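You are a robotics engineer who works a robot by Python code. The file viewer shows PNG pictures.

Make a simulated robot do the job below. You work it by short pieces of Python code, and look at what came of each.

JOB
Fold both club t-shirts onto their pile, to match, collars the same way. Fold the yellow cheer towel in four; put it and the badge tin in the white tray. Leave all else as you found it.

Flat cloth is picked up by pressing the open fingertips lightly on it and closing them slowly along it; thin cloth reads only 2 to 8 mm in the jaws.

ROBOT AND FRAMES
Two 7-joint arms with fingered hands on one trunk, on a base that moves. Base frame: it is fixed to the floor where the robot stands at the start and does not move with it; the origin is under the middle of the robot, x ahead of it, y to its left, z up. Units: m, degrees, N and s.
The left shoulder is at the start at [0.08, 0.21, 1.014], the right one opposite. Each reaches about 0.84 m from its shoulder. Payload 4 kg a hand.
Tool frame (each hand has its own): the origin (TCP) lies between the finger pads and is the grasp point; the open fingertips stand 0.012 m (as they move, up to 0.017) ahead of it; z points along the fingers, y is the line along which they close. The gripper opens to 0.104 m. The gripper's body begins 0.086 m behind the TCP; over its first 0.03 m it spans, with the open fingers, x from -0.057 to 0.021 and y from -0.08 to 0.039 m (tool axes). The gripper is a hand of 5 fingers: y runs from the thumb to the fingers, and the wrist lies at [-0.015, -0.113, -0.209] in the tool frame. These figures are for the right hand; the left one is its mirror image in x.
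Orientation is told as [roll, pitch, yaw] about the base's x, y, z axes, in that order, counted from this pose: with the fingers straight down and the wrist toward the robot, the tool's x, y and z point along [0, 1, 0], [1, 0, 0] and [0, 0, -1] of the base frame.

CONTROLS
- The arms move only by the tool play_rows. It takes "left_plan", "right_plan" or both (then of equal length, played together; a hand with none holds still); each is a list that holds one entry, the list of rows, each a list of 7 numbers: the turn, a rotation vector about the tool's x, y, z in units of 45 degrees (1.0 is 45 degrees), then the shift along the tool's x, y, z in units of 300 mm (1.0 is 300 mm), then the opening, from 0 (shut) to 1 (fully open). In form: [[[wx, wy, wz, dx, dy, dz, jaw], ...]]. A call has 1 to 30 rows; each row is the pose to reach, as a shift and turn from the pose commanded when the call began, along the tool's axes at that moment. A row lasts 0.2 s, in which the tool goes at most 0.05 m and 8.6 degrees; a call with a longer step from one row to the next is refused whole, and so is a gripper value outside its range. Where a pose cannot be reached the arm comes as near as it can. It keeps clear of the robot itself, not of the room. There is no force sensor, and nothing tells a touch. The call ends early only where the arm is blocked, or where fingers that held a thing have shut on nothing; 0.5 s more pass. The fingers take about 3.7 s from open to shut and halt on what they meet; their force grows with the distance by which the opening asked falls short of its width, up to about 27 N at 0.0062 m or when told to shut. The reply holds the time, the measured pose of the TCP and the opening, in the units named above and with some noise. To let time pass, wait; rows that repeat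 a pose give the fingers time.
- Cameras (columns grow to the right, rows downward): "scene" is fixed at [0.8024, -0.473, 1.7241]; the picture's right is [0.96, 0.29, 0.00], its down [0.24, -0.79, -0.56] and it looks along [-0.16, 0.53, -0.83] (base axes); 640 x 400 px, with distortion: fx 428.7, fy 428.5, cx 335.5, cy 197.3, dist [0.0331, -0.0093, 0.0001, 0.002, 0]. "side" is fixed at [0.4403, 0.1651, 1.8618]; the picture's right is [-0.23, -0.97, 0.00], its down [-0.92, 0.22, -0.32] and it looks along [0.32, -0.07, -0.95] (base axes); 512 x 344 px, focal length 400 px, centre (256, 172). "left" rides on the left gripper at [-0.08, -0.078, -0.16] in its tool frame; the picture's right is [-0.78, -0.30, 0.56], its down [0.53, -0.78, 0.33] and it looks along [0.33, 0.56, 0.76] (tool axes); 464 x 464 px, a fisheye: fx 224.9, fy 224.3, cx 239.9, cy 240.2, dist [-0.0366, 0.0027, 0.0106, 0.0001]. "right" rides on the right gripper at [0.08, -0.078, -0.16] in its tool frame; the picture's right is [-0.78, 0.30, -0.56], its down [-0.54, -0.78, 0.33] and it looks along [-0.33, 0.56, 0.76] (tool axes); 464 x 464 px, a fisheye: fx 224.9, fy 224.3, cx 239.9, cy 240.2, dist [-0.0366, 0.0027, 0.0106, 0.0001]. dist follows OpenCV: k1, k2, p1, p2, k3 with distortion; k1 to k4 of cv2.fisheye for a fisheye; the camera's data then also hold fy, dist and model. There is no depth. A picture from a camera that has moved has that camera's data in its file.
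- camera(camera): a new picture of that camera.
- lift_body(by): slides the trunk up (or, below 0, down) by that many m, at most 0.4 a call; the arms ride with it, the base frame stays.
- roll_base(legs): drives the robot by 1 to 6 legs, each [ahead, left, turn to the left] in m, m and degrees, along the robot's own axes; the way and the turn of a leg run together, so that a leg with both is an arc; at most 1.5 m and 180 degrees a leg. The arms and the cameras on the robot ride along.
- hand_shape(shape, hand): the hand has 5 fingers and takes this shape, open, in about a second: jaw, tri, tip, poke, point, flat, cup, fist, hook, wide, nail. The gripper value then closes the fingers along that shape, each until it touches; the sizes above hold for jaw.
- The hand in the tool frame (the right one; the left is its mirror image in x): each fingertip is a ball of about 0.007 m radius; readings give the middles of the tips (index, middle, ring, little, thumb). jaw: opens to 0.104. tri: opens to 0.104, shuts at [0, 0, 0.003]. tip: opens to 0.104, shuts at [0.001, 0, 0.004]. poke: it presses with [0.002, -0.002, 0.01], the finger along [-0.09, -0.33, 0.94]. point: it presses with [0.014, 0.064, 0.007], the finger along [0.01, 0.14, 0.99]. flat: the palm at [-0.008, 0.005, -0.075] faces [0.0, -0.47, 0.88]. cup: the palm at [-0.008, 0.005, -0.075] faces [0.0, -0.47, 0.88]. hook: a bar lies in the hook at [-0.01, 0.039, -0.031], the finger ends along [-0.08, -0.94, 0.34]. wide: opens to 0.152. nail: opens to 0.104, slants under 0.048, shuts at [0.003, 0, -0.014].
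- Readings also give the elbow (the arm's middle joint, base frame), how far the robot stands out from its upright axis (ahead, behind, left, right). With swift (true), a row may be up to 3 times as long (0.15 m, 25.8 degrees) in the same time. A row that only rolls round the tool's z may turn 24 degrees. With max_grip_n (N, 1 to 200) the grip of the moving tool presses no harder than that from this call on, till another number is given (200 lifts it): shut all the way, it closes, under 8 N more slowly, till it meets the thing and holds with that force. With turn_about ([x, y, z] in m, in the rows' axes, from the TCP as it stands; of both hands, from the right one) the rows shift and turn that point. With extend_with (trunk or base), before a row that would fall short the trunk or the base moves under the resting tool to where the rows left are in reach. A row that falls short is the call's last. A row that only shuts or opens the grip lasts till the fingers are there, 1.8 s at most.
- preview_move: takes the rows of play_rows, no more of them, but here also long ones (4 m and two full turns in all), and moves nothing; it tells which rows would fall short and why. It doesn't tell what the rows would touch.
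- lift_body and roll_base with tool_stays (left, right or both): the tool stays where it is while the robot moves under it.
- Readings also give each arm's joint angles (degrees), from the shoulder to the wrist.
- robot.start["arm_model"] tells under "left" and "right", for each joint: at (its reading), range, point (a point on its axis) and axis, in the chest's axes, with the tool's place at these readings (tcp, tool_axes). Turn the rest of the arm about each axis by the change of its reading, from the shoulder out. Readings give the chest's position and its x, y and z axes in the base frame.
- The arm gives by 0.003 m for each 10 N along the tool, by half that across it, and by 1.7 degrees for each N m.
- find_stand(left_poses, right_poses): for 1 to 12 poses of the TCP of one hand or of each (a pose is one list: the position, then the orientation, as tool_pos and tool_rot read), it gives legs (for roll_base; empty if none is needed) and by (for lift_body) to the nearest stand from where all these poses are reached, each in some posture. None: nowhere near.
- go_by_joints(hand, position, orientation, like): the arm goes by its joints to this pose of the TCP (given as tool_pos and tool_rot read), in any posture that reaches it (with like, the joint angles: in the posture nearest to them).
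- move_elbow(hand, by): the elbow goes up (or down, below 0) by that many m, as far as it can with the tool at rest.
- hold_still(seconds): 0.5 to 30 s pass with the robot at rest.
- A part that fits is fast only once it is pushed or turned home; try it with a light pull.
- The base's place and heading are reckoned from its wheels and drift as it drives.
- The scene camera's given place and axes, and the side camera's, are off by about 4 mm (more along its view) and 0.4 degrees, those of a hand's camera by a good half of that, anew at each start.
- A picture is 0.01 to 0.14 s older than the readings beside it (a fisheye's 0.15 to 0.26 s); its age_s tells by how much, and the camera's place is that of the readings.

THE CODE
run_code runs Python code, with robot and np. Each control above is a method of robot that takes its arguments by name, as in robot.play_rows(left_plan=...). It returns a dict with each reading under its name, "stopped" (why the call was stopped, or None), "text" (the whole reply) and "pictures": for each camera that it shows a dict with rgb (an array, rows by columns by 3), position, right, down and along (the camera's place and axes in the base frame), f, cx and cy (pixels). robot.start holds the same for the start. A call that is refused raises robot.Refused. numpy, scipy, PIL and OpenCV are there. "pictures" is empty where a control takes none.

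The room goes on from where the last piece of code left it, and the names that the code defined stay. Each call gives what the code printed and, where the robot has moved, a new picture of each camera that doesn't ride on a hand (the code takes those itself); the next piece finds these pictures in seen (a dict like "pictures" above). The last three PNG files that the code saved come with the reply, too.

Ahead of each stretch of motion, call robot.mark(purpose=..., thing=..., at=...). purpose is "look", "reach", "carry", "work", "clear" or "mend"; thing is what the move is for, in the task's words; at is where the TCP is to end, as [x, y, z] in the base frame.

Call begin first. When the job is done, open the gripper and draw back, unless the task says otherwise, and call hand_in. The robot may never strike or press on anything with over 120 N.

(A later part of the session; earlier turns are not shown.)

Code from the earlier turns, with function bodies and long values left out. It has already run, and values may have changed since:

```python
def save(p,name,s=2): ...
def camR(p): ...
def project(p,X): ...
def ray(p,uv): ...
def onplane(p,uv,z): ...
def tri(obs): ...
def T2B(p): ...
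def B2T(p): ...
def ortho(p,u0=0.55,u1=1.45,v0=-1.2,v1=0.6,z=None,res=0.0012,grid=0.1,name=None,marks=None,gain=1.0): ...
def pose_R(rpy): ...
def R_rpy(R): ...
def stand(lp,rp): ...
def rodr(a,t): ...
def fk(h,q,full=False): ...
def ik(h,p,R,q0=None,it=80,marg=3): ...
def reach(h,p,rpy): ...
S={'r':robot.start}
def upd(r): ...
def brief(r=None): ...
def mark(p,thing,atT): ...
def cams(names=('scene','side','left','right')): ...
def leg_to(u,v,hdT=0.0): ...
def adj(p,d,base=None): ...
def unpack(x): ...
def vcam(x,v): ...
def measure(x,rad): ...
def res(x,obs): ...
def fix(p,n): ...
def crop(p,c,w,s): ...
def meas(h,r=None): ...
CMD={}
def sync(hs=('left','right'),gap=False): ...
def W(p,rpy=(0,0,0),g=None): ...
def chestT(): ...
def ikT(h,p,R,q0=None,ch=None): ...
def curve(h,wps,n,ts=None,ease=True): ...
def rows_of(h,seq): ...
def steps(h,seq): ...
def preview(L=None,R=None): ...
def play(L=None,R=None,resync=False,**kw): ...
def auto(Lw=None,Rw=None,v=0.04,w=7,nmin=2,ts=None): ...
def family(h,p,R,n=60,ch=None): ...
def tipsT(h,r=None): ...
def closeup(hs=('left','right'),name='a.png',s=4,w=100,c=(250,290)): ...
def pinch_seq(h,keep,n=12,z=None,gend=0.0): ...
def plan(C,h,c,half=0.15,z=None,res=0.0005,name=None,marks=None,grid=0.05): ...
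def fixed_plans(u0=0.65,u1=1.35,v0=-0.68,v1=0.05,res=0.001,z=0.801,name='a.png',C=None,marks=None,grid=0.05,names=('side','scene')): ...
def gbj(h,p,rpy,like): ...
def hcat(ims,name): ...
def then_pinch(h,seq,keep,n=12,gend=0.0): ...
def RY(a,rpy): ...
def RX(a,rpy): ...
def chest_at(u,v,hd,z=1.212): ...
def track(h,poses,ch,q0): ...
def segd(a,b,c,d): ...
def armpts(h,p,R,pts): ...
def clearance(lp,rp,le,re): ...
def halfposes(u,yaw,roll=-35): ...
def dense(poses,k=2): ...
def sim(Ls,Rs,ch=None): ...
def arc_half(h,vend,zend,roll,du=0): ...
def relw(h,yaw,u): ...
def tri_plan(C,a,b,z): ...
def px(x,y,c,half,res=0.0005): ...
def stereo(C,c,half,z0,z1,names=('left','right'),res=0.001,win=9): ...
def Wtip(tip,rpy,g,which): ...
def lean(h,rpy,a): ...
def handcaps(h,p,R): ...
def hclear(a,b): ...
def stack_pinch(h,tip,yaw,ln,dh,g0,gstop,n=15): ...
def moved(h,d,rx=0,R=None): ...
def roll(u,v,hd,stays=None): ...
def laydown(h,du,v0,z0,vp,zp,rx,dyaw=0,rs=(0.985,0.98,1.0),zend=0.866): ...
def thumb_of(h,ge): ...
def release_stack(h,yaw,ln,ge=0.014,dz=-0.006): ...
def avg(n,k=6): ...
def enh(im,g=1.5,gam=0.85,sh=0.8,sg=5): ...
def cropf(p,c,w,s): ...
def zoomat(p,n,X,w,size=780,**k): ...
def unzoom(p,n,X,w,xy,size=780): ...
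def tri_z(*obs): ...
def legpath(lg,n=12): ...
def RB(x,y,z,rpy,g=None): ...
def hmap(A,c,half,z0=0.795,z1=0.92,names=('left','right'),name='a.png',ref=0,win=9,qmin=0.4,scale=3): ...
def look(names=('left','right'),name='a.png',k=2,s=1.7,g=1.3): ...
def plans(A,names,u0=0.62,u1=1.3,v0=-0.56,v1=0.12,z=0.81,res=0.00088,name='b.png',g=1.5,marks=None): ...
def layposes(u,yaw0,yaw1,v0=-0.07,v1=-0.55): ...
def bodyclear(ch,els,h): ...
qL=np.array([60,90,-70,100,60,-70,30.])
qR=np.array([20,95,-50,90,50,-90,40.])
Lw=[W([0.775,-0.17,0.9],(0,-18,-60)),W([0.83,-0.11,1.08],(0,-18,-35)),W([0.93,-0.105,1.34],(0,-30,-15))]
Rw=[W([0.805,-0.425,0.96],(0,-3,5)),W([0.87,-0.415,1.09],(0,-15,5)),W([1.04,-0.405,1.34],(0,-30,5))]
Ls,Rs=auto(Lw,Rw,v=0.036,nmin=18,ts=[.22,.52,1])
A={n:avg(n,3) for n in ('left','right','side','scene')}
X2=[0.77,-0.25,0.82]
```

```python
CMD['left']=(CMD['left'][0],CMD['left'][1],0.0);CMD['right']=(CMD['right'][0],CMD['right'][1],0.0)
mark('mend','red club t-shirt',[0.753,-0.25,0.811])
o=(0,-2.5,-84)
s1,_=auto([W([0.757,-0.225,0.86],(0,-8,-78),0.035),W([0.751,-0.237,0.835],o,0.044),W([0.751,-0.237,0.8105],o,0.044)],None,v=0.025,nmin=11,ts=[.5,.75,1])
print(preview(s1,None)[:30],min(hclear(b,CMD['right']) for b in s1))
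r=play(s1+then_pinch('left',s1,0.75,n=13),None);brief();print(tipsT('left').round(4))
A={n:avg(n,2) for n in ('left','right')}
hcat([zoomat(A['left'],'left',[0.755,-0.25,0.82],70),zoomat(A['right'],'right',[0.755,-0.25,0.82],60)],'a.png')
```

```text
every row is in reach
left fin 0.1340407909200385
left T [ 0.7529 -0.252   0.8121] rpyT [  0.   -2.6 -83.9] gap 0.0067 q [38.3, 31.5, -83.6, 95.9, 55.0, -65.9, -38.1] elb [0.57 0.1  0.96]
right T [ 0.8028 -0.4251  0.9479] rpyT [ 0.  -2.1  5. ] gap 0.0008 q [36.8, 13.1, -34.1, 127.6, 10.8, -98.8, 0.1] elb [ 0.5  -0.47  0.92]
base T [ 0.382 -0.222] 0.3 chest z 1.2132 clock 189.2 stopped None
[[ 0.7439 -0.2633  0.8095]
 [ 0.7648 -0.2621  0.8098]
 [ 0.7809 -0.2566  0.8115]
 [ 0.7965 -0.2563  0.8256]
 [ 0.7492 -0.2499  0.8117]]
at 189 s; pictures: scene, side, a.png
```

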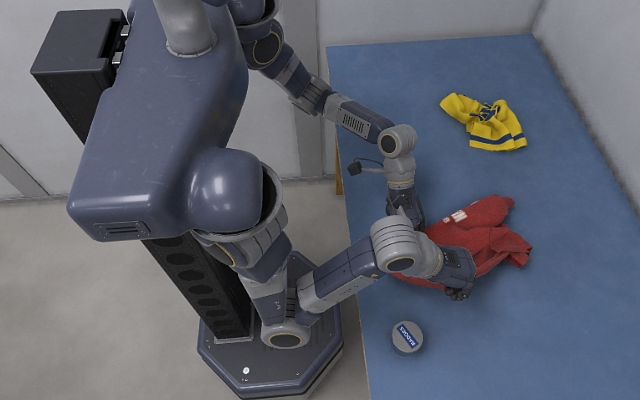

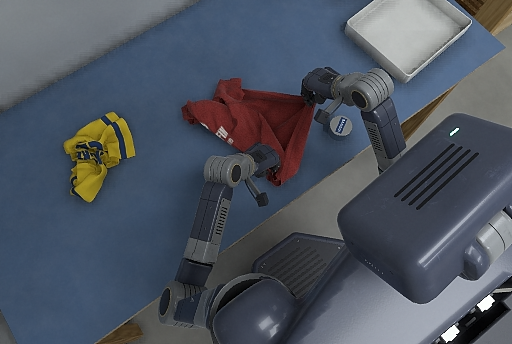

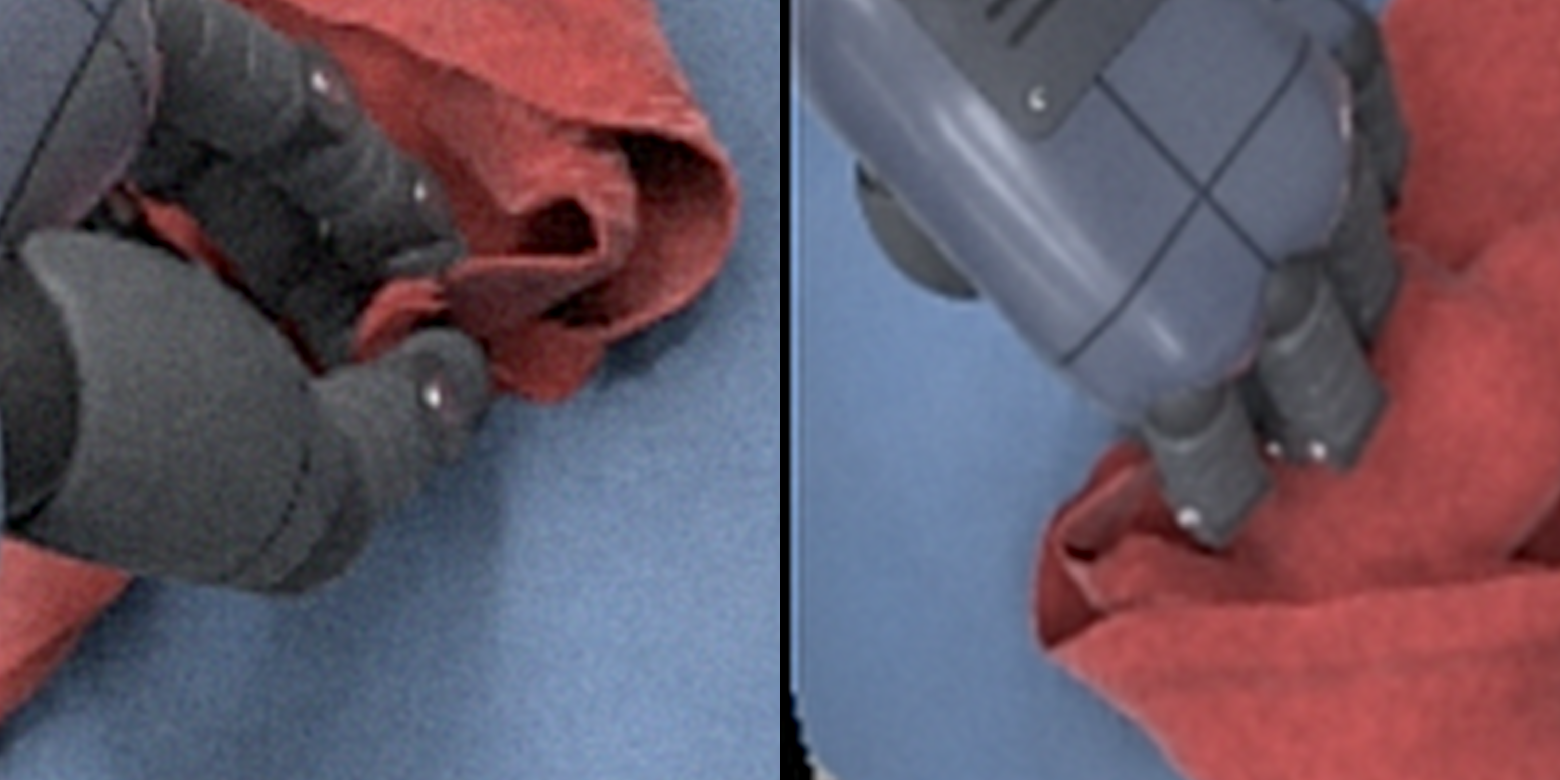

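```python
mark('work','red club t-shirt',[1.0,-0.25,1.34])
Lw=[W([0.765,-0.2,0.9],(0,-5,-65)),W([0.83,-0.125,1.08],(0,-15,-40)),W([0.935,-0.118,1.34],(0,-30,-20))]
Rw=[W([0.808,-0.425,0.97],(0,-3,5)),W([0.87,-0.415,1.09],(0,-15,5)),W([1.04,-0.405,1.34],(0,-30,5))]
Ls,Rs=auto(Lw,Rw,v=0.036,nmin=18,ts=[.22,.52,1]);print(len(Ls),preview(Ls,Rs)[:30],max(np.linalg.norm(a[0]-b[0]) for a,b in zip(Ls,Rs)))
r=play(Ls,Rs,resync=True);brief()
A=look(k=1)
```

```text
26 every row is in reach
left fin 0.305604319341203
left T [ 0.935  -0.1176  1.3401] rpyT [ -0.  -30.3 -19.8] gap 0.003 q [27.7, 94.6, -33.8, 94.0, 54.0, -91.1, 28.2] elb [0.72 0.14 1.22]
right T [ 1.0397 -0.4043  1.3398] rpyT [ -0.2 -29.8   5.1] gap 0.0008 q [14.3, 88.5, -17.9, 75.4, 23.4, -91.5, 10.9] elb [ 0.75 -0.51  1.19]
base T [ 0.382 -0.222] 0.3 chest z 1.2138 clock 195.6 stopped None
at 196 s; pictures: scene, side, a.png
```

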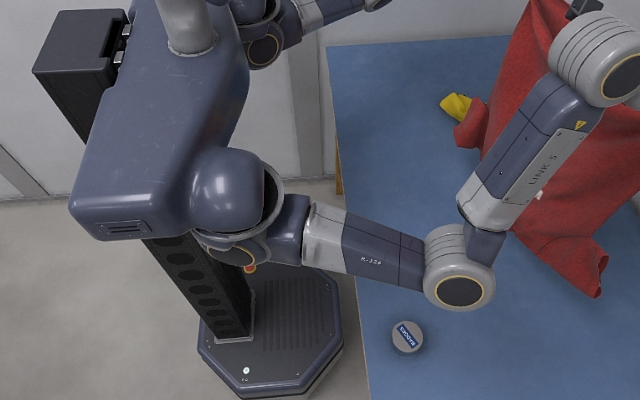

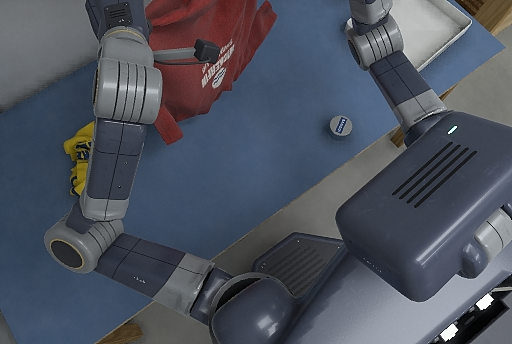

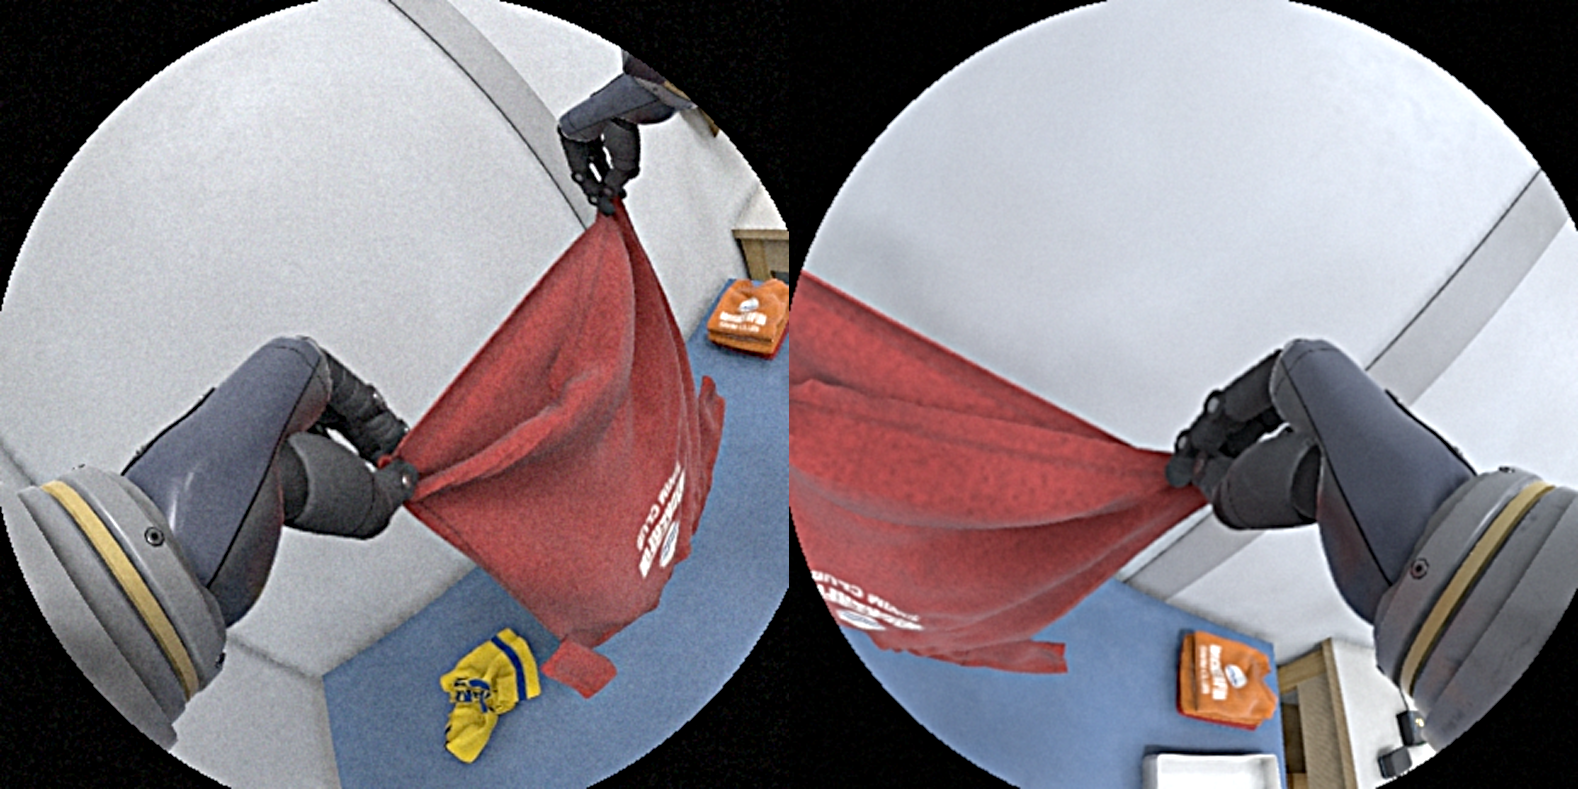

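```python
print(legpath(leg_to(0.495,-0.53,45))[:,3].max())
mark('work','red club t-shirt',[1.0,-0.09,1.33])
r=roll(0.495,-0.53,45);brief()
Lw=[W([0.845,-0.085,1.335],(0,-30,35))];Rw=[W([1.15,-0.085,1.335],(0,-30,58))]
Ls,Rs=auto(Lw,Rw,v=0.018,nmin=8);sim(Ls,Rs);print(len(Ls),preview(Ls,Rs)[:130],[round(float(np.linalg.norm(a[0]-b[0])),3) for a,b in zip(Ls,Rs)])
```

```text
0.516
left T [ 0.8127 -0.0526  1.3397] rpyT [ -0.1 -29.8  24.4] gap 0.003 q [27.6, 94.8, -33.7, 93.7, 54.4, -91.5, 28.1] elb [ 0.48 -0.02  1.22]
right T [ 1.0881 -0.1836  1.3404] rpyT [ -0.3 -29.8  49.3] gap 0.0005 q [14.2, 88.6, -18.0, 75.2, 23.3, -91.5, 10.9] elb [ 0.96 -0.46  1.19]
base T [ 0.487 -0.515] 44.4 chest z 1.2138 clock 198.4 stopped None
left err 0.0002 margin 18 lowest elbow [ 0.48 -0.02  1.22] end q [ 19. 100. -43.  93.  43. -97.  44.] elb [ 0.52 -0.03  1.25]
right err 0.0000 margin 25 lowest elbow [ 0.95 -0.46  1.19] end q [  7.  98. -16.  38.  30. -68.  -5.] elb [ 0.94 -0.43  1.24]
clear 0.147
9 every row is in reach
left fingertips at the last pose, as now bent (base frame): [[0.822, 0.253, 1.337], [0.81, 0.261, 1.337], [0 [0.303, 0.301, 0.299, 0.298, 0.298, 0.299, 0.301, 0.303, 0.305]
at 198 s; pictures: scene, side
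```

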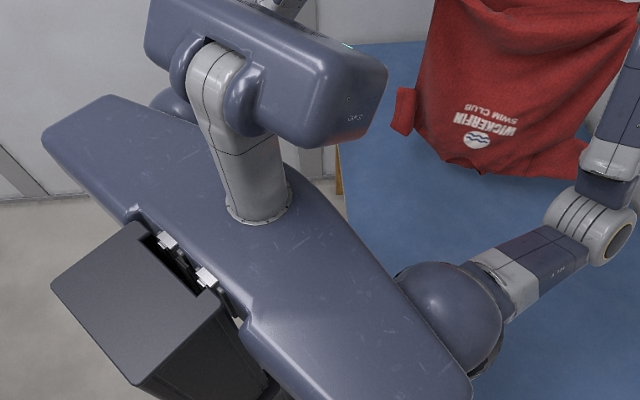

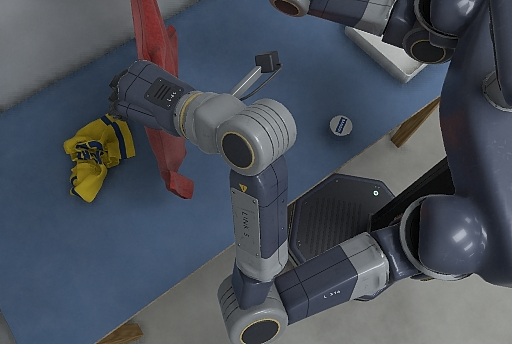

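```python
Ls,Rs=auto([W([0.845,-0.085,1.335],(0,-30,35))],[W([1.156,-0.085,1.335],(0,-30,58))],v=0.018,nmin=9)
r=play(Ls,Rs,resync=True);brief()
A=look(k=1);A.update(look(('scene','side'),'b.png',k=1,s=1.5,g=1.6))
```

```text
left T [ 0.8462 -0.0862  1.335 ] rpyT [  0.  -29.9  35.2] gap 0.003 q [18.7, 100.1, -42.7, 93.2, 42.9, -97.7, 43.6] elb [ 0.52 -0.04  1.25]
right T [ 1.1567 -0.0862  1.335 ] rpyT [  0.3 -30.2  57.9] gap 0.0005 q [7.3, 98.4, -15.5, 37.4, 29.5, -67.2, -5.9] elb [ 0.94 -0.43  1.24]
base T [ 0.487 -0.516] 44.4 chest z 1.2138 clock 204.3 stopped None
at 205 s; pictures: scene, side, a.png, b.png
```

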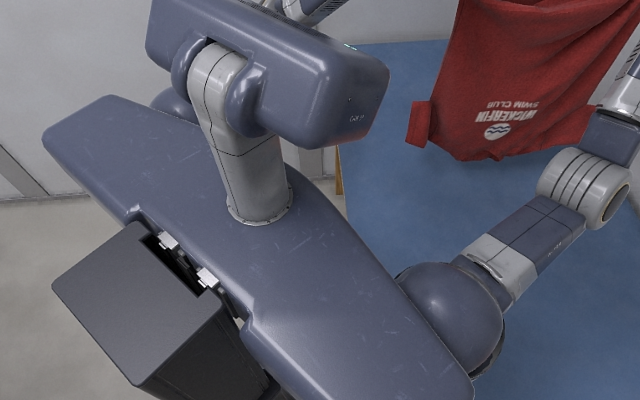

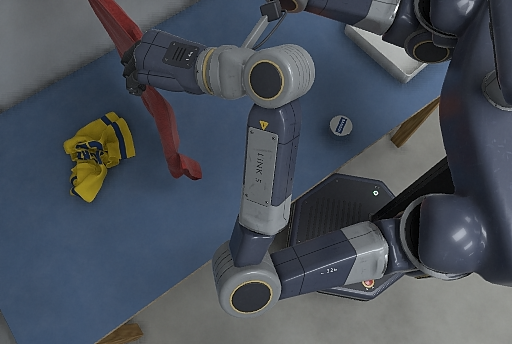

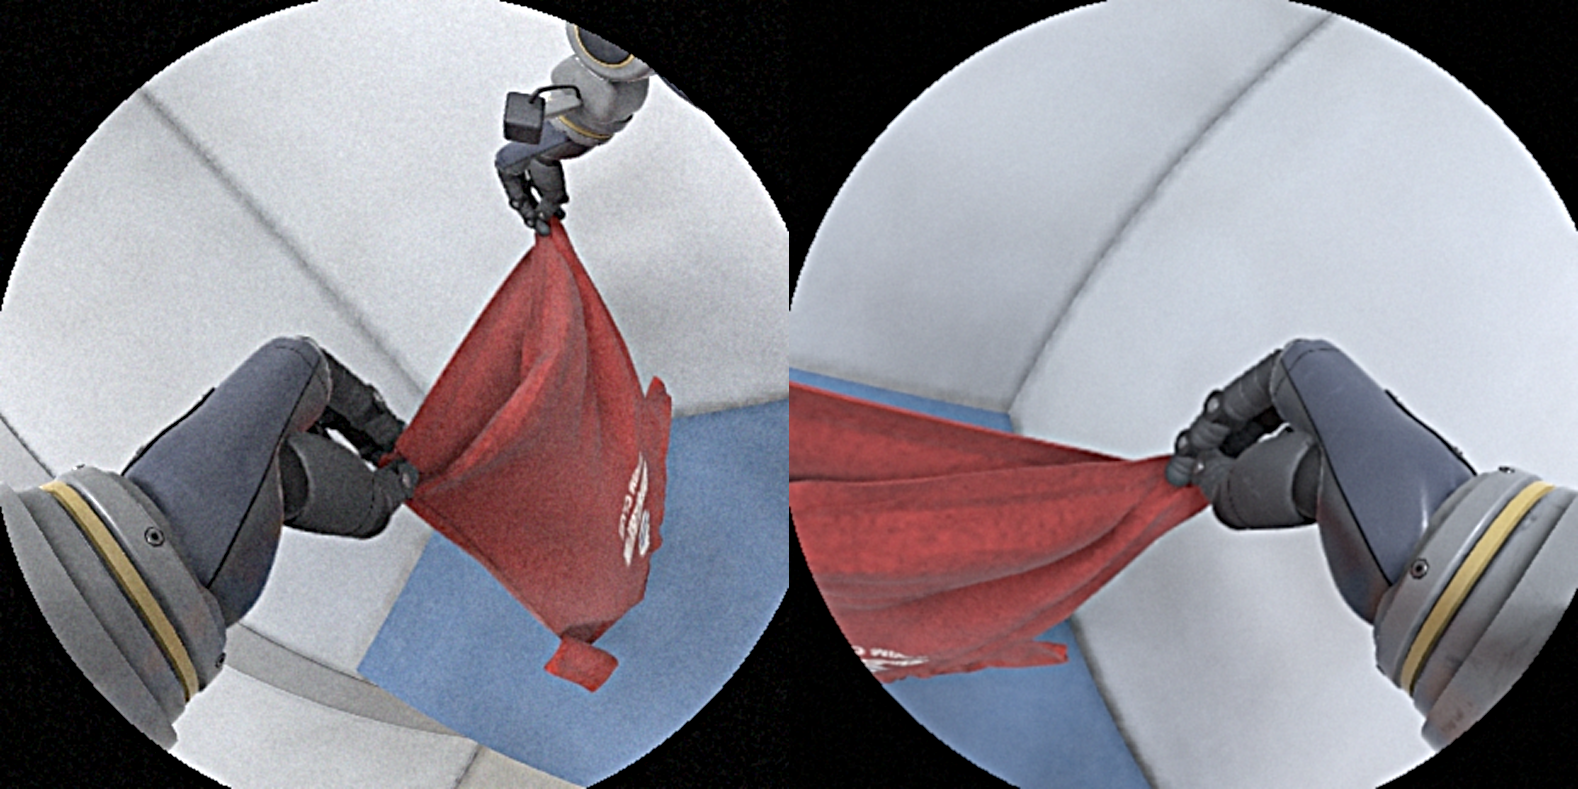

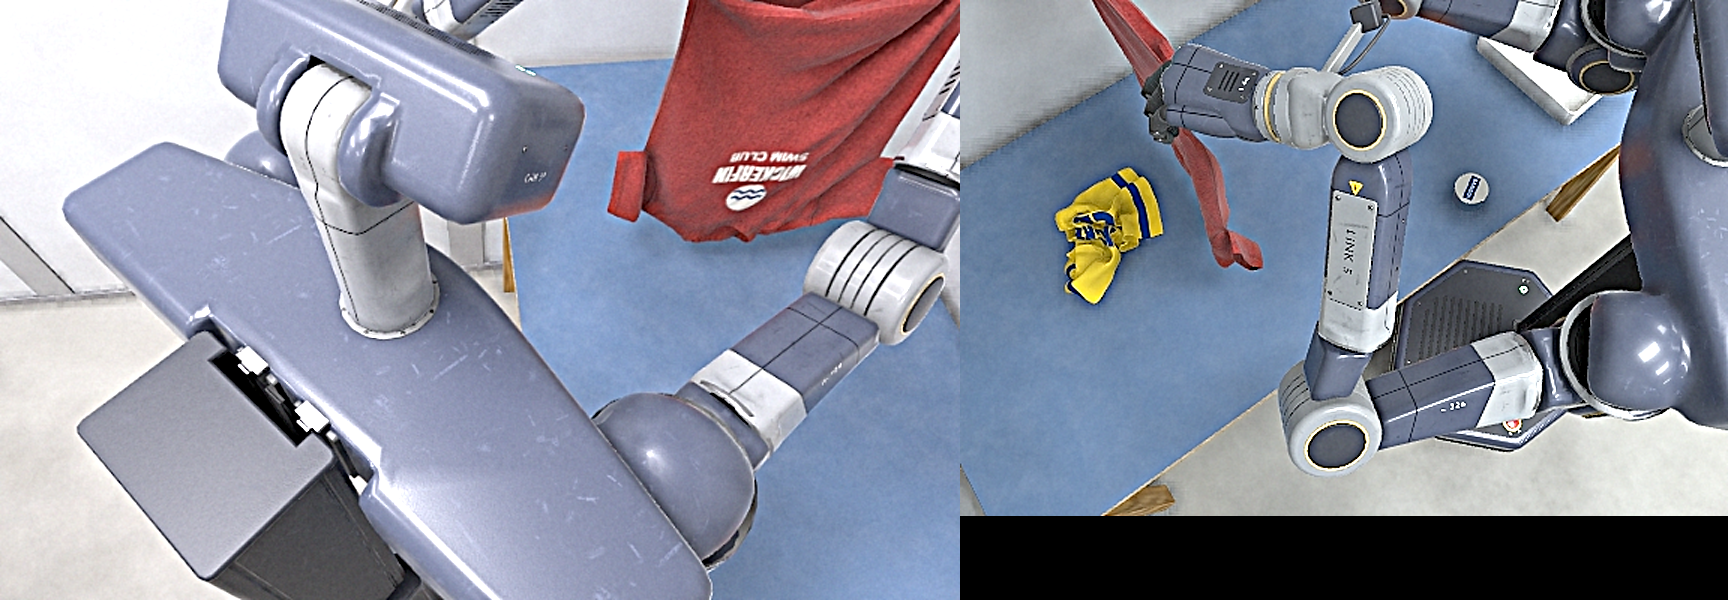

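```python
def lay(u,y0,y1,vend):
    pts=[(-0.06,1.315,0),(-0.075,1.275,0.05),(-0.135,1.225,0.15),(-0.33,1.05,0.55),(vend+0.07,0.885,0.9),(vend,0.835,1)]
    return [W([u,v,z],(0,-30+22*f,y0+(y1-y0)*f)) for v,z,f in pts]
for vend in (-0.585,-0.57,-0.555):
    Ls,Rs=auto(lay(0.845,35,18,vend),lay(1.156,58,62,vend),v=0.036,nmin=20);t=preview(Ls,Rs);print(vend,len(Ls),t[:160]);sim(Ls,Rs)
    if t.startswith('every'):break
```

```text
-0.585 27 left hand would fall short: row 25, 26, 27 (row 25: the arm would meet the other arm; short by 0.014 m and 0.0 degrees; another posture of the arm reaches the l
left err 0.0000 margin 9 lowest elbow [ 0.65 -0.32  1.05] end q [-52.  58. -84.  68.  13. -88.  98.] elb [ 0.65 -0.32  1.05]
right err 0.0003 margin 25 lowest elbow [ 0.82 -0.65  0.94] end q [ 64.  31.  -6.  71.  47. -88. -71.] elb [ 0.82 -0.65  0.95]
clear -0.061
-0.57 26 left hand would fall short: row 25, 26 (row 25: the arm would meet the other arm; short by 0.006 m and 0.0 degrees; another posture of the arm reaches the last 
left err 0.0000 margin 9 lowest elbow [ 0.65 -0.3   1.05] end q [-49.  57. -86.  71.  12. -89.  97.] elb [ 0.65 -0.3   1.05]
right err 0.0003 margin 25 lowest elbow [ 0.82 -0.64  0.94] end q [ 62.  30.  -7.  72.  46. -87. -69.] elb [ 0.82 -0.65  0.94]
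clear -0.059
-0.555 26 every row is in reach
left fingertips at the last pose, as now bent (base frame): [[1.002, -0.182, 0.832], [0.993, -0.171, 0.832], [0.979, -0.164, 0.834], [0.96
left err 0.0000 margin 9 lowest elbow [ 0.65 -0.29  1.05] end q [-45.  56. -87.  74.  12. -89.  97.] elb [ 0.65 -0.29  1.05]
right err 0.0003 margin 25 lowest elbow [ 0.82 -0.64  0.94] end q [ 61.  29.  -8.  73.  46. -86. -68.] elb [ 0.82 -0.64  0.94]
clear -0.059
at 206 s; pictures: scene, side
```

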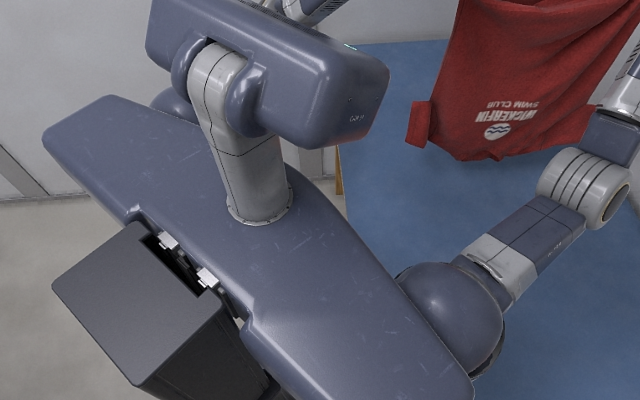

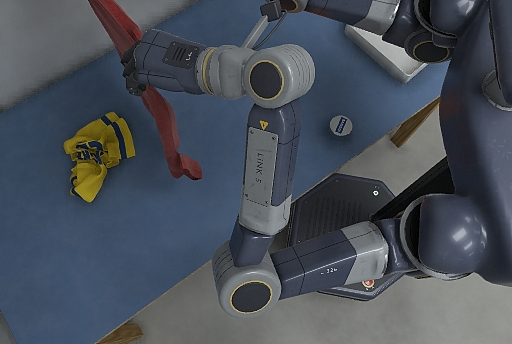

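```python
ch=chestT();qr=np.array(S['r']['right_joint angles'])
for dj in (-25,-45,-65):
    q0=qr.copy();q0[2]+=dj;q0[4]-=dj;q,e,pts=ikT('right',CMD['right'][0],CMD['right'][1],q0)
    for yl in (18,0):
        Ls,Rs=auto(lay(0.845,35,yl,-0.58),lay(1.156,58,62,-0.58),v=0.036,nmin=20)
        lp=[(p,R) for p,R,g in Ls];rp=[(p,R) for p,R,g in Rs]
        a=track('left',lp,ch,S['r']['left_joint angles']);b=track('right',rp,ch,q)
        print(dj,q.round(),pts[3].round(3),yl,round(a[0],4),round(b[0],4),round(clearance(lp,rp,a[2],b[2]),3),round(bodyclear(ch,a[2],'left'),3),b[2][-1][1][3].round(2),a[2][-1][1][5].round(2))
```

```text
-25 [ 15. 102. -38.  37.  51. -62.   0.] [ 0.957 -0.468  1.261] 18 0.0 0.0001 -0.04 0.033 [ 0.81 -0.73  0.97] [ 0.71 -0.61  1.03]
-25 [ 15. 102. -38.  37.  51. -62.   0.] [ 0.957 -0.468  1.261] 0 0.0 0.0001 -0.005 0.052 [ 0.81 -0.73  0.97] [ 0.7  -0.56  1.03]
-45 [ 19. 107. -57.  37.  68. -56.   4.] [ 0.963 -0.496  1.29 ] 18 0.0 0.0001 0.033 0.033 [ 0.82 -0.8   1.02] [ 0.71 -0.61  1.03]
-45 [ 19. 107. -57.  37.  68. -56.   4.] [ 0.963 -0.496  1.29 ] 0 0.0 0.0001 0.054 0.052 [ 0.82 -0.8   1.02] [ 0.7  -0.56  1.03]
-65 [ 22. 113. -75.  37.  87. -50.   6.] [ 0.959 -0.515  1.325] 18 0.0 0.0001 0.053 0.033 [ 0.83 -0.83  1.08] [ 0.71 -0.61  1.03]
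-65 [ 22. 113. -75.  37.  87. -50.   6.] [ 0.959 -0.515  1.325] 0 0.0 0.0001 0.076 0.052 [ 0.83 -0.83  1.08] [ 0.7  -0.56  1.03]
at 206 s; pictures: none, as the robot has not moved
```

```python
mark('work','red club t-shirt',[1.156,-0.58,0.835])
r=upd(robot.move_elbow(hand='right',by=0.06));brief();sync()
Ls,Rs=auto(lay(0.845,35,8,-0.58),lay(1.156,58,62,-0.58),v=0.036,nmin=20);t=preview(Ls,Rs);print(len(Ls),t[:160]);sim(Ls,Rs)
if t.startswith('every'):
    r=play(Ls,Rs,resync=True);brief()
    A=look(k=2);A.update({n:avg(n,3) for n in ('side','scene')})
    plans(A,('side','scene'),u0=0.64,u1=1.36,v0=-0.7,v1=0.05,z=0.803,res=0.001,g=1.7)
```

```text
left T [ 0.8462 -0.0865  1.3351] rpyT [  0.  -29.9  35.2] gap 0.003 q [18.7, 99.9, -42.8, 93.4, 42.8, -97.6, 43.7] elb [ 0.52 -0.04  1.25]
right T [ 1.1576 -0.0868  1.3357] rpyT [  0.3 -30.2  57.6] gap 0.0005 q [20.0, 108.2, -61.0, 37.5, 72.0, -54.8, 5.8] elb [ 0.96 -0.5   1.3 ]
base T [ 0.487 -0.516] 44.4 chest z 1.2148 clock 207.7 stopped None
27 every row is in reach
left fingertips at the last pose, as now bent (base frame): [[1.012, -0.207, 0.832], [1.006, -0.194, 0.832], [0.993, -0.184, 0.834], [0.98
left err 0.0000 margin 14 lowest elbow [ 0.65 -0.29  1.05] end q [-45.  56. -87.  75.  11. -82.  90.] elb [ 0.65 -0.29  1.05]
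right err 0.0001 margin 9 lowest elbow [ 0.82 -0.81  1.03] end q [ 98.  53. -80.  72.  89. -58. -58.] elb [ 0.82 -0.81  1.03]
clear 0.056
left T [ 0.8446 -0.5783  0.8346] rpyT [ 0.  -8.   7.9] gap 0.003 q [-44.2, 55.9, -87.3, 76.0, 10.8, -82.1, 90.2] elb [ 0.65 -0.29  1.04]
right T [ 1.1584 -0.5811  0.8359] rpyT [ 0.  -8.  62.2] gap 0.0005 q [98.2, 53.8, -80.7, 72.1, 89.7, -57.7, -57.8] elb [ 0.82 -0.81  1.03]
base T [ 0.487 -0.516] 44.4 chest z 1.2138 clock 214.4 stopped None
at 214 s; pictures: scene, side, a.png, b.png
```

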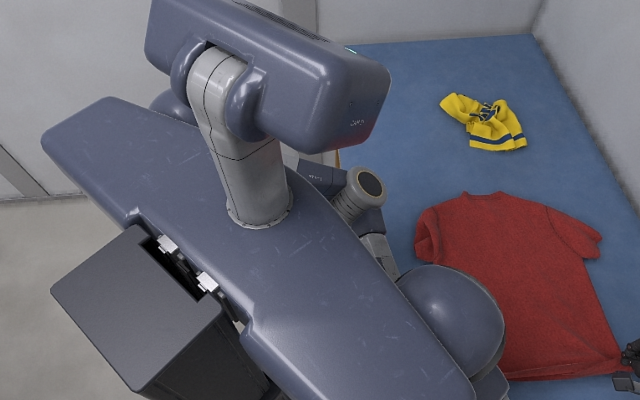

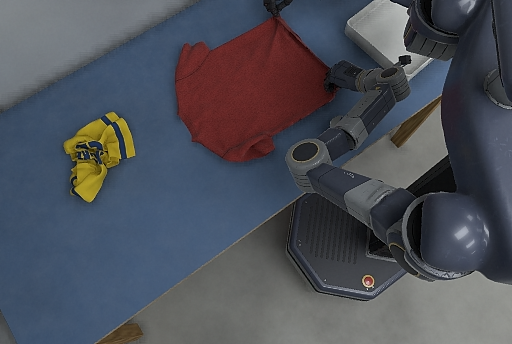

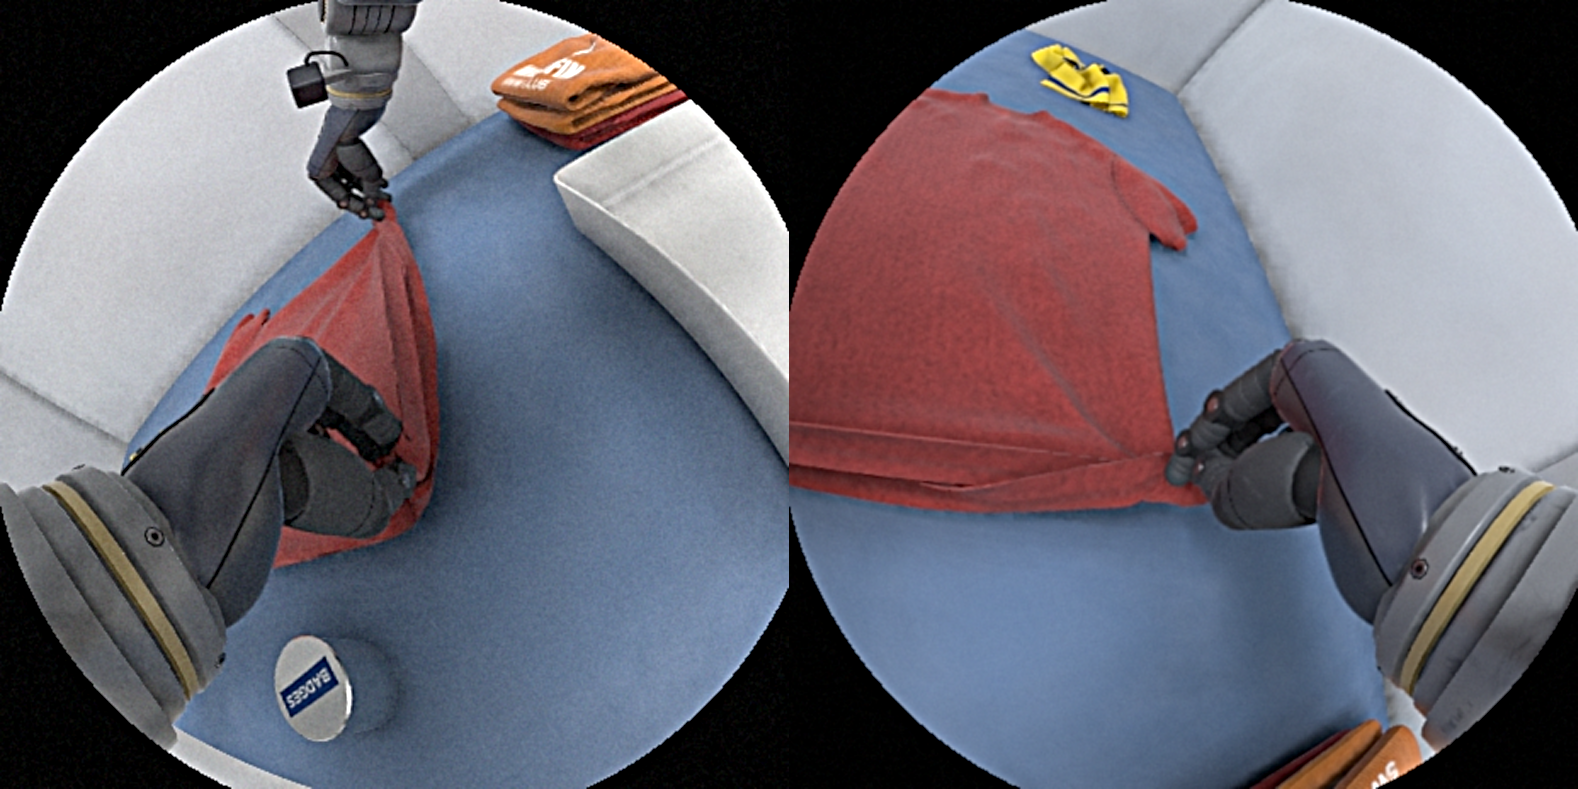

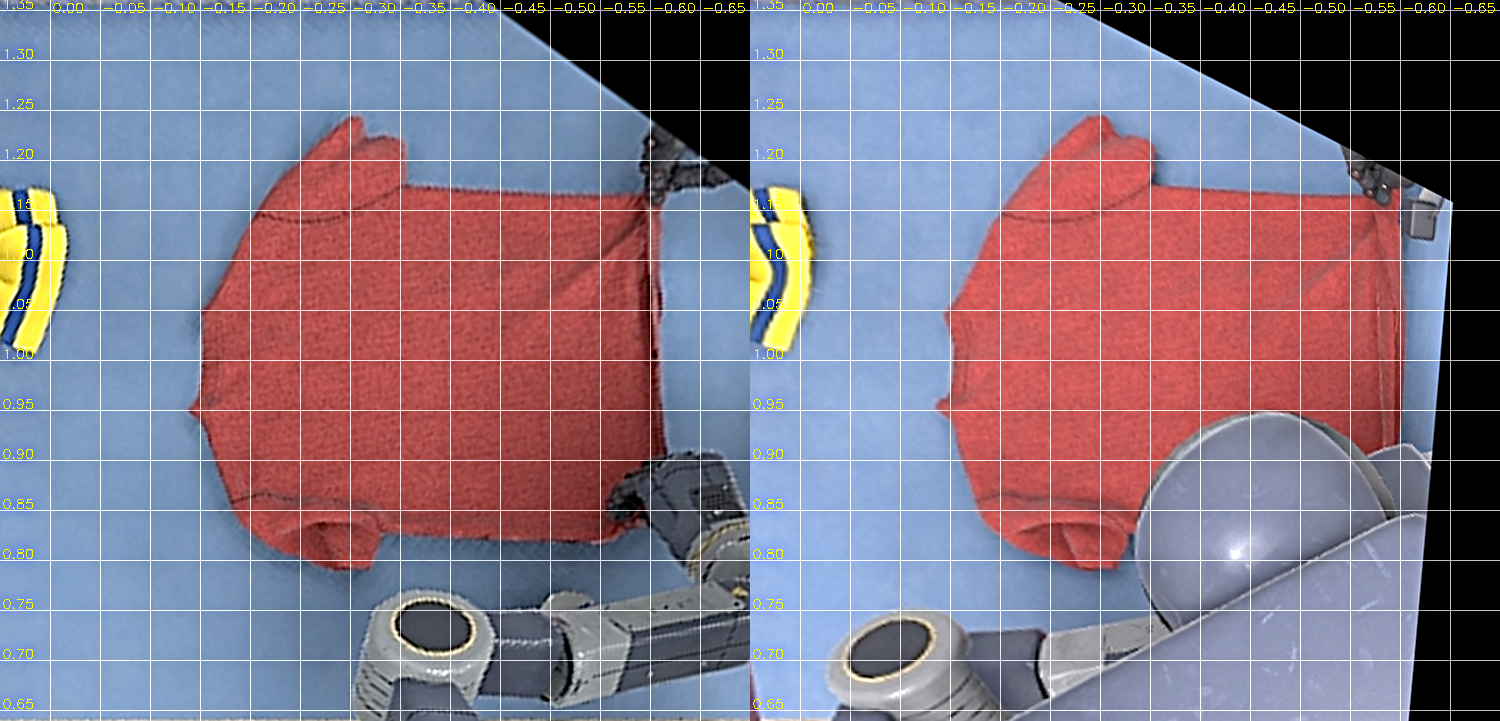

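```python
mark('clear','red club t-shirt',[0.85,-0.5,0.92])
Lw=[W([0.846,-0.592,0.8155],(0,-4,8),0.0),W([0.838,-0.594,0.8145],(0,-3,10),0.02),W([0.826,-0.597,0.8145],(0,-3,12),0.045),W([0.83,-0.585,0.86],(0,-3,8),0.045),W([0.88,-0.48,0.93],(0,0,0),0.04)]
Rw=[W([1.16,-0.595,0.822],(0,-8,58),0.0)]*5
Ls,Rs=auto(Lw,Rw,v=0.03,nmin=16,ts=[.2,.38,.58,.72,1]);t=preview(Ls,Rs);print(len(Ls),t[:200])
if t.startswith('every'):
    r=play(Ls,Rs,resync=True);brief()
    A=look(k=2);A.update({n:avg(n,3) for n in ('side','scene')})
    plans(A,('side','left'),u0=0.64,u1=1.36,v0=-0.7,v1=0.05,z=0.803,res=0.001,g=1.7)
```

```text
16 every row is in reach
left fingertips at the last pose, as now bent (base frame): [[1.007, -0.104, 0.926], [1.002, -0.091, 0.926], [0.991, -0.079, 0.929], [0.986, -0.065, 0.943], [0.998, -0.101, 0.932
left T [ 0.8798 -0.4807  0.9301] rpyT [ 0.2 -0.1  0.1] gap 0.0392 q [-24.0, 65.5, -79.4, 88.0, 31.6, -81.8, 63.1] elb [ 0.65 -0.19  1.09]
right T [ 1.1601 -0.595   0.8223] rpyT [-0.1 -8.  58. ] gap 0.0005 q [100.5, 52.6, -82.1, 71.9, 88.4, -54.7, -56.5] elb [ 0.81 -0.81  1.03]
base T [ 0.487 -0.516] 44.4 chest z 1.2134 clock 218.0 stopped None
at 218 s; pictures: scene, side, a.png, b.png
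```

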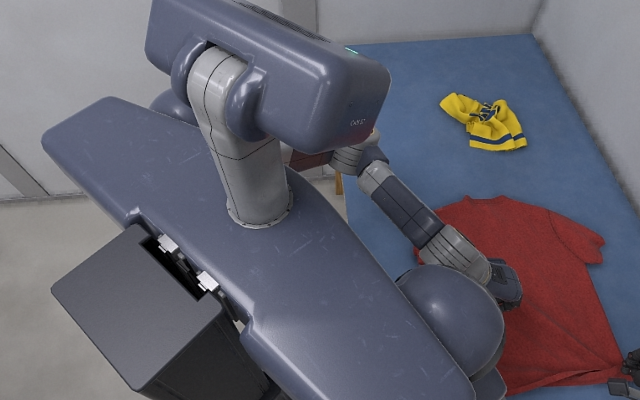

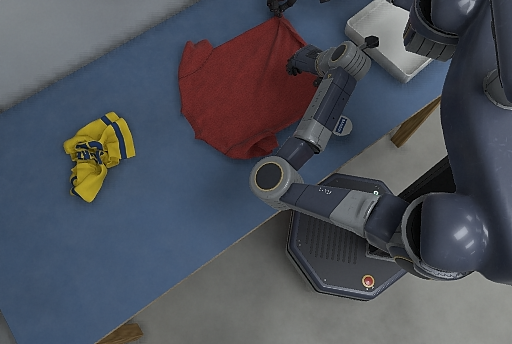

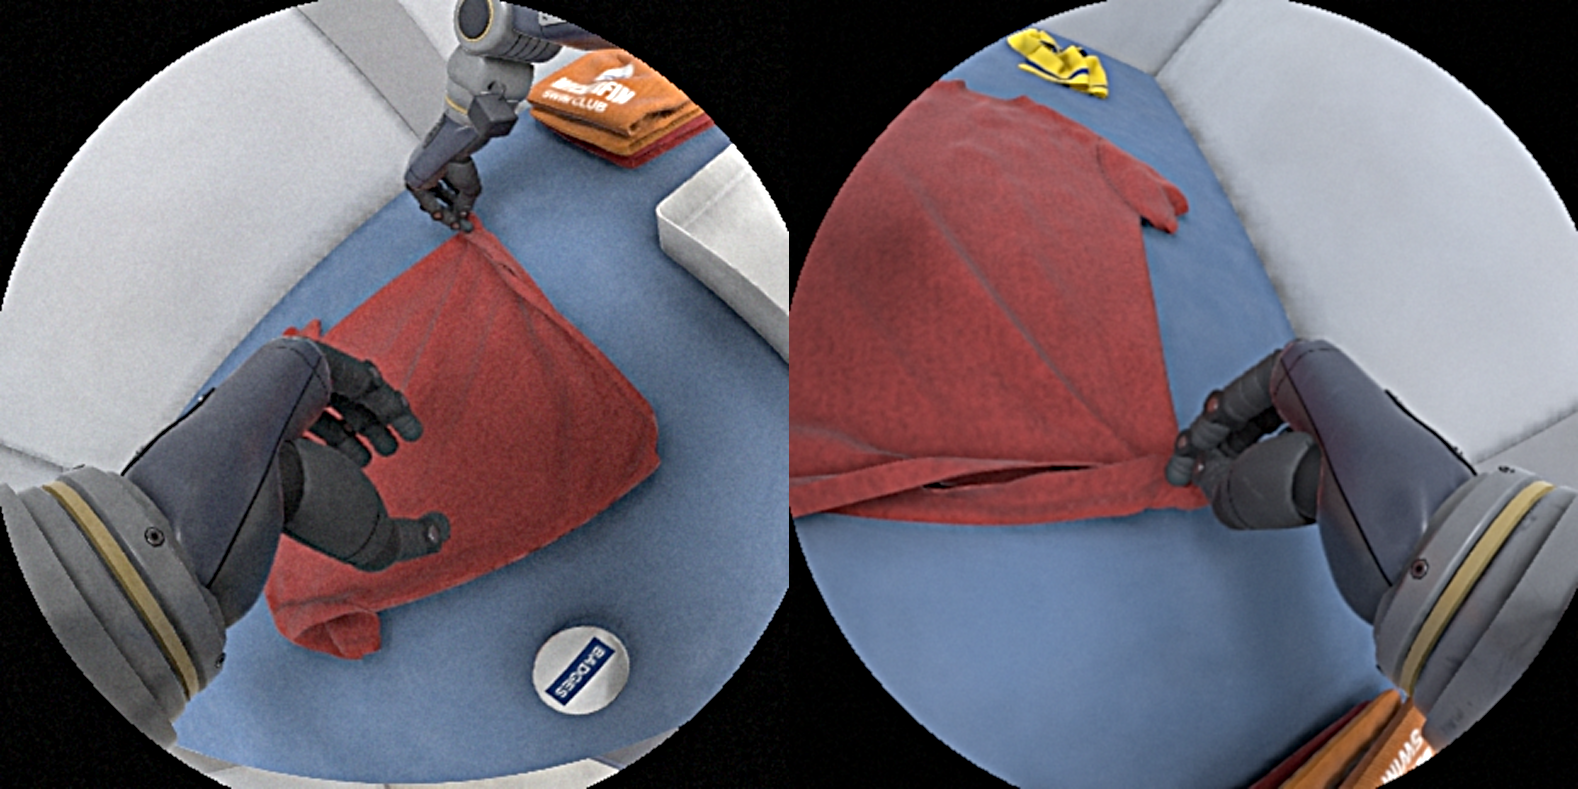

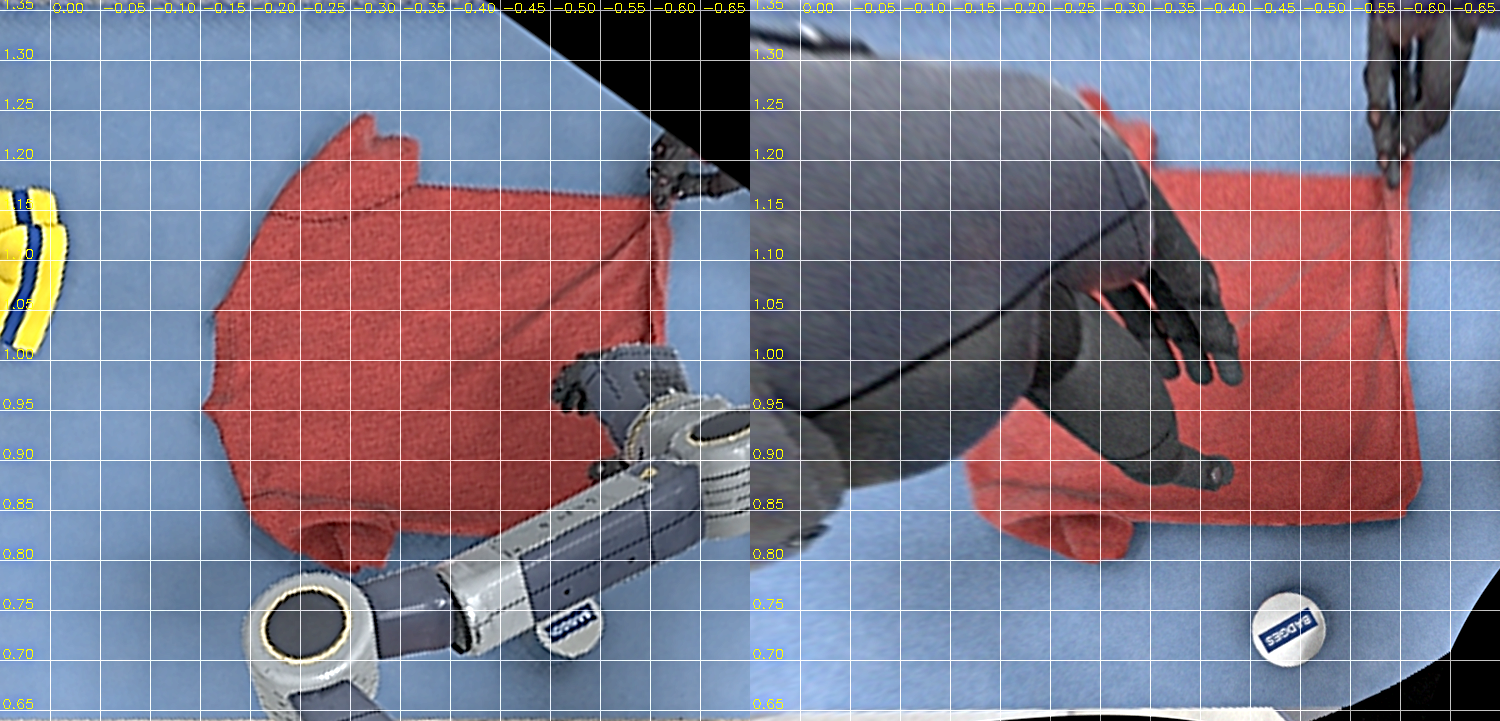

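```python
mark('reach','red club t-shirt',[1.215,-0.31,0.87])
r=roll(0.555,-0.44,10,'both');brief()
Ls,_=auto([W([1.06,-0.37,0.93],(0,0,-5)),W([1.2,-0.305,0.875],(0,0,-10),0.042)],None,v=0.04,nmin=8);sim(Ls,None);print(preview(Ls,None)[:40])
r=play(Ls,None,resync=True);brief()
A={n:avg(n,3) for n in ('left','right','side','scene')}
X2=[1.2,-0.31,0.81]
hcat([zoomat(A['left'],'left',X2,90),zoomat(A['right'],'right',X2,50)],'a.png')
plans(A,('left','right'),u0=1.0,u1=1.32,v0=-0.46,v1=-0.14,z=0.806,res=0.00042,marks=tipsT('left'))
plans(A,('side','scene'),u0=0.64,u1=1.36,v0=-0.7,v1=0.05,z=0.803,res=0.001,g=1.7,name='c.png')
```

```text
left T [ 0.8809 -0.4742  0.9299] rpyT [0.1 0.  1.3] gap 0.0392 q [-9.0, 56.4, -83.8, 111.0, 20.7, -111.2, 90.5] elb [ 0.84 -0.19  1.05]
right T [ 1.1635 -0.5836  0.8222] rpyT [-0.4 -7.9 59. ] gap 0.0005 q [60.0, 54.2, -81.5, 68.3, 88.5, -52.0, -54.2] elb [ 0.82 -0.82  1.04]
base T [ 0.559 -0.44 ] 11.2 chest z 1.2132 clock 223.2 stopped None
left err 0.0001 margin 7 lowest elbow [ 0.84 -0.17  1.05] end q [ 10.  67. -76.  55.  47. -53.  27.] elb [ 0.84 -0.1   1.09]
every row is in reach
left fingertips at
left T [ 1.2003 -0.3051  0.8753] rpyT [  0.1   0.3 -10. ] gap 0.0405 q [9.8, 66.1, -74.5, 55.2, 46.2, -54.3, 26.5] elb [ 0.84 -0.1   1.09]
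right T [ 1.1633 -0.5832  0.8223] rpyT [-0.4 -7.9 59. ] gap 0.0005 q [60.2, 54.2, -81.6, 68.5, 88.5, -52.0, -54.2] elb [ 0.82 -0.82  1.03]
base T [ 0.559 -0.44 ] 11.2 chest z 1.2132 clock 226.0 stopped None
at 226 s; pictures: scene, side, a.png, b.png, c.png
```

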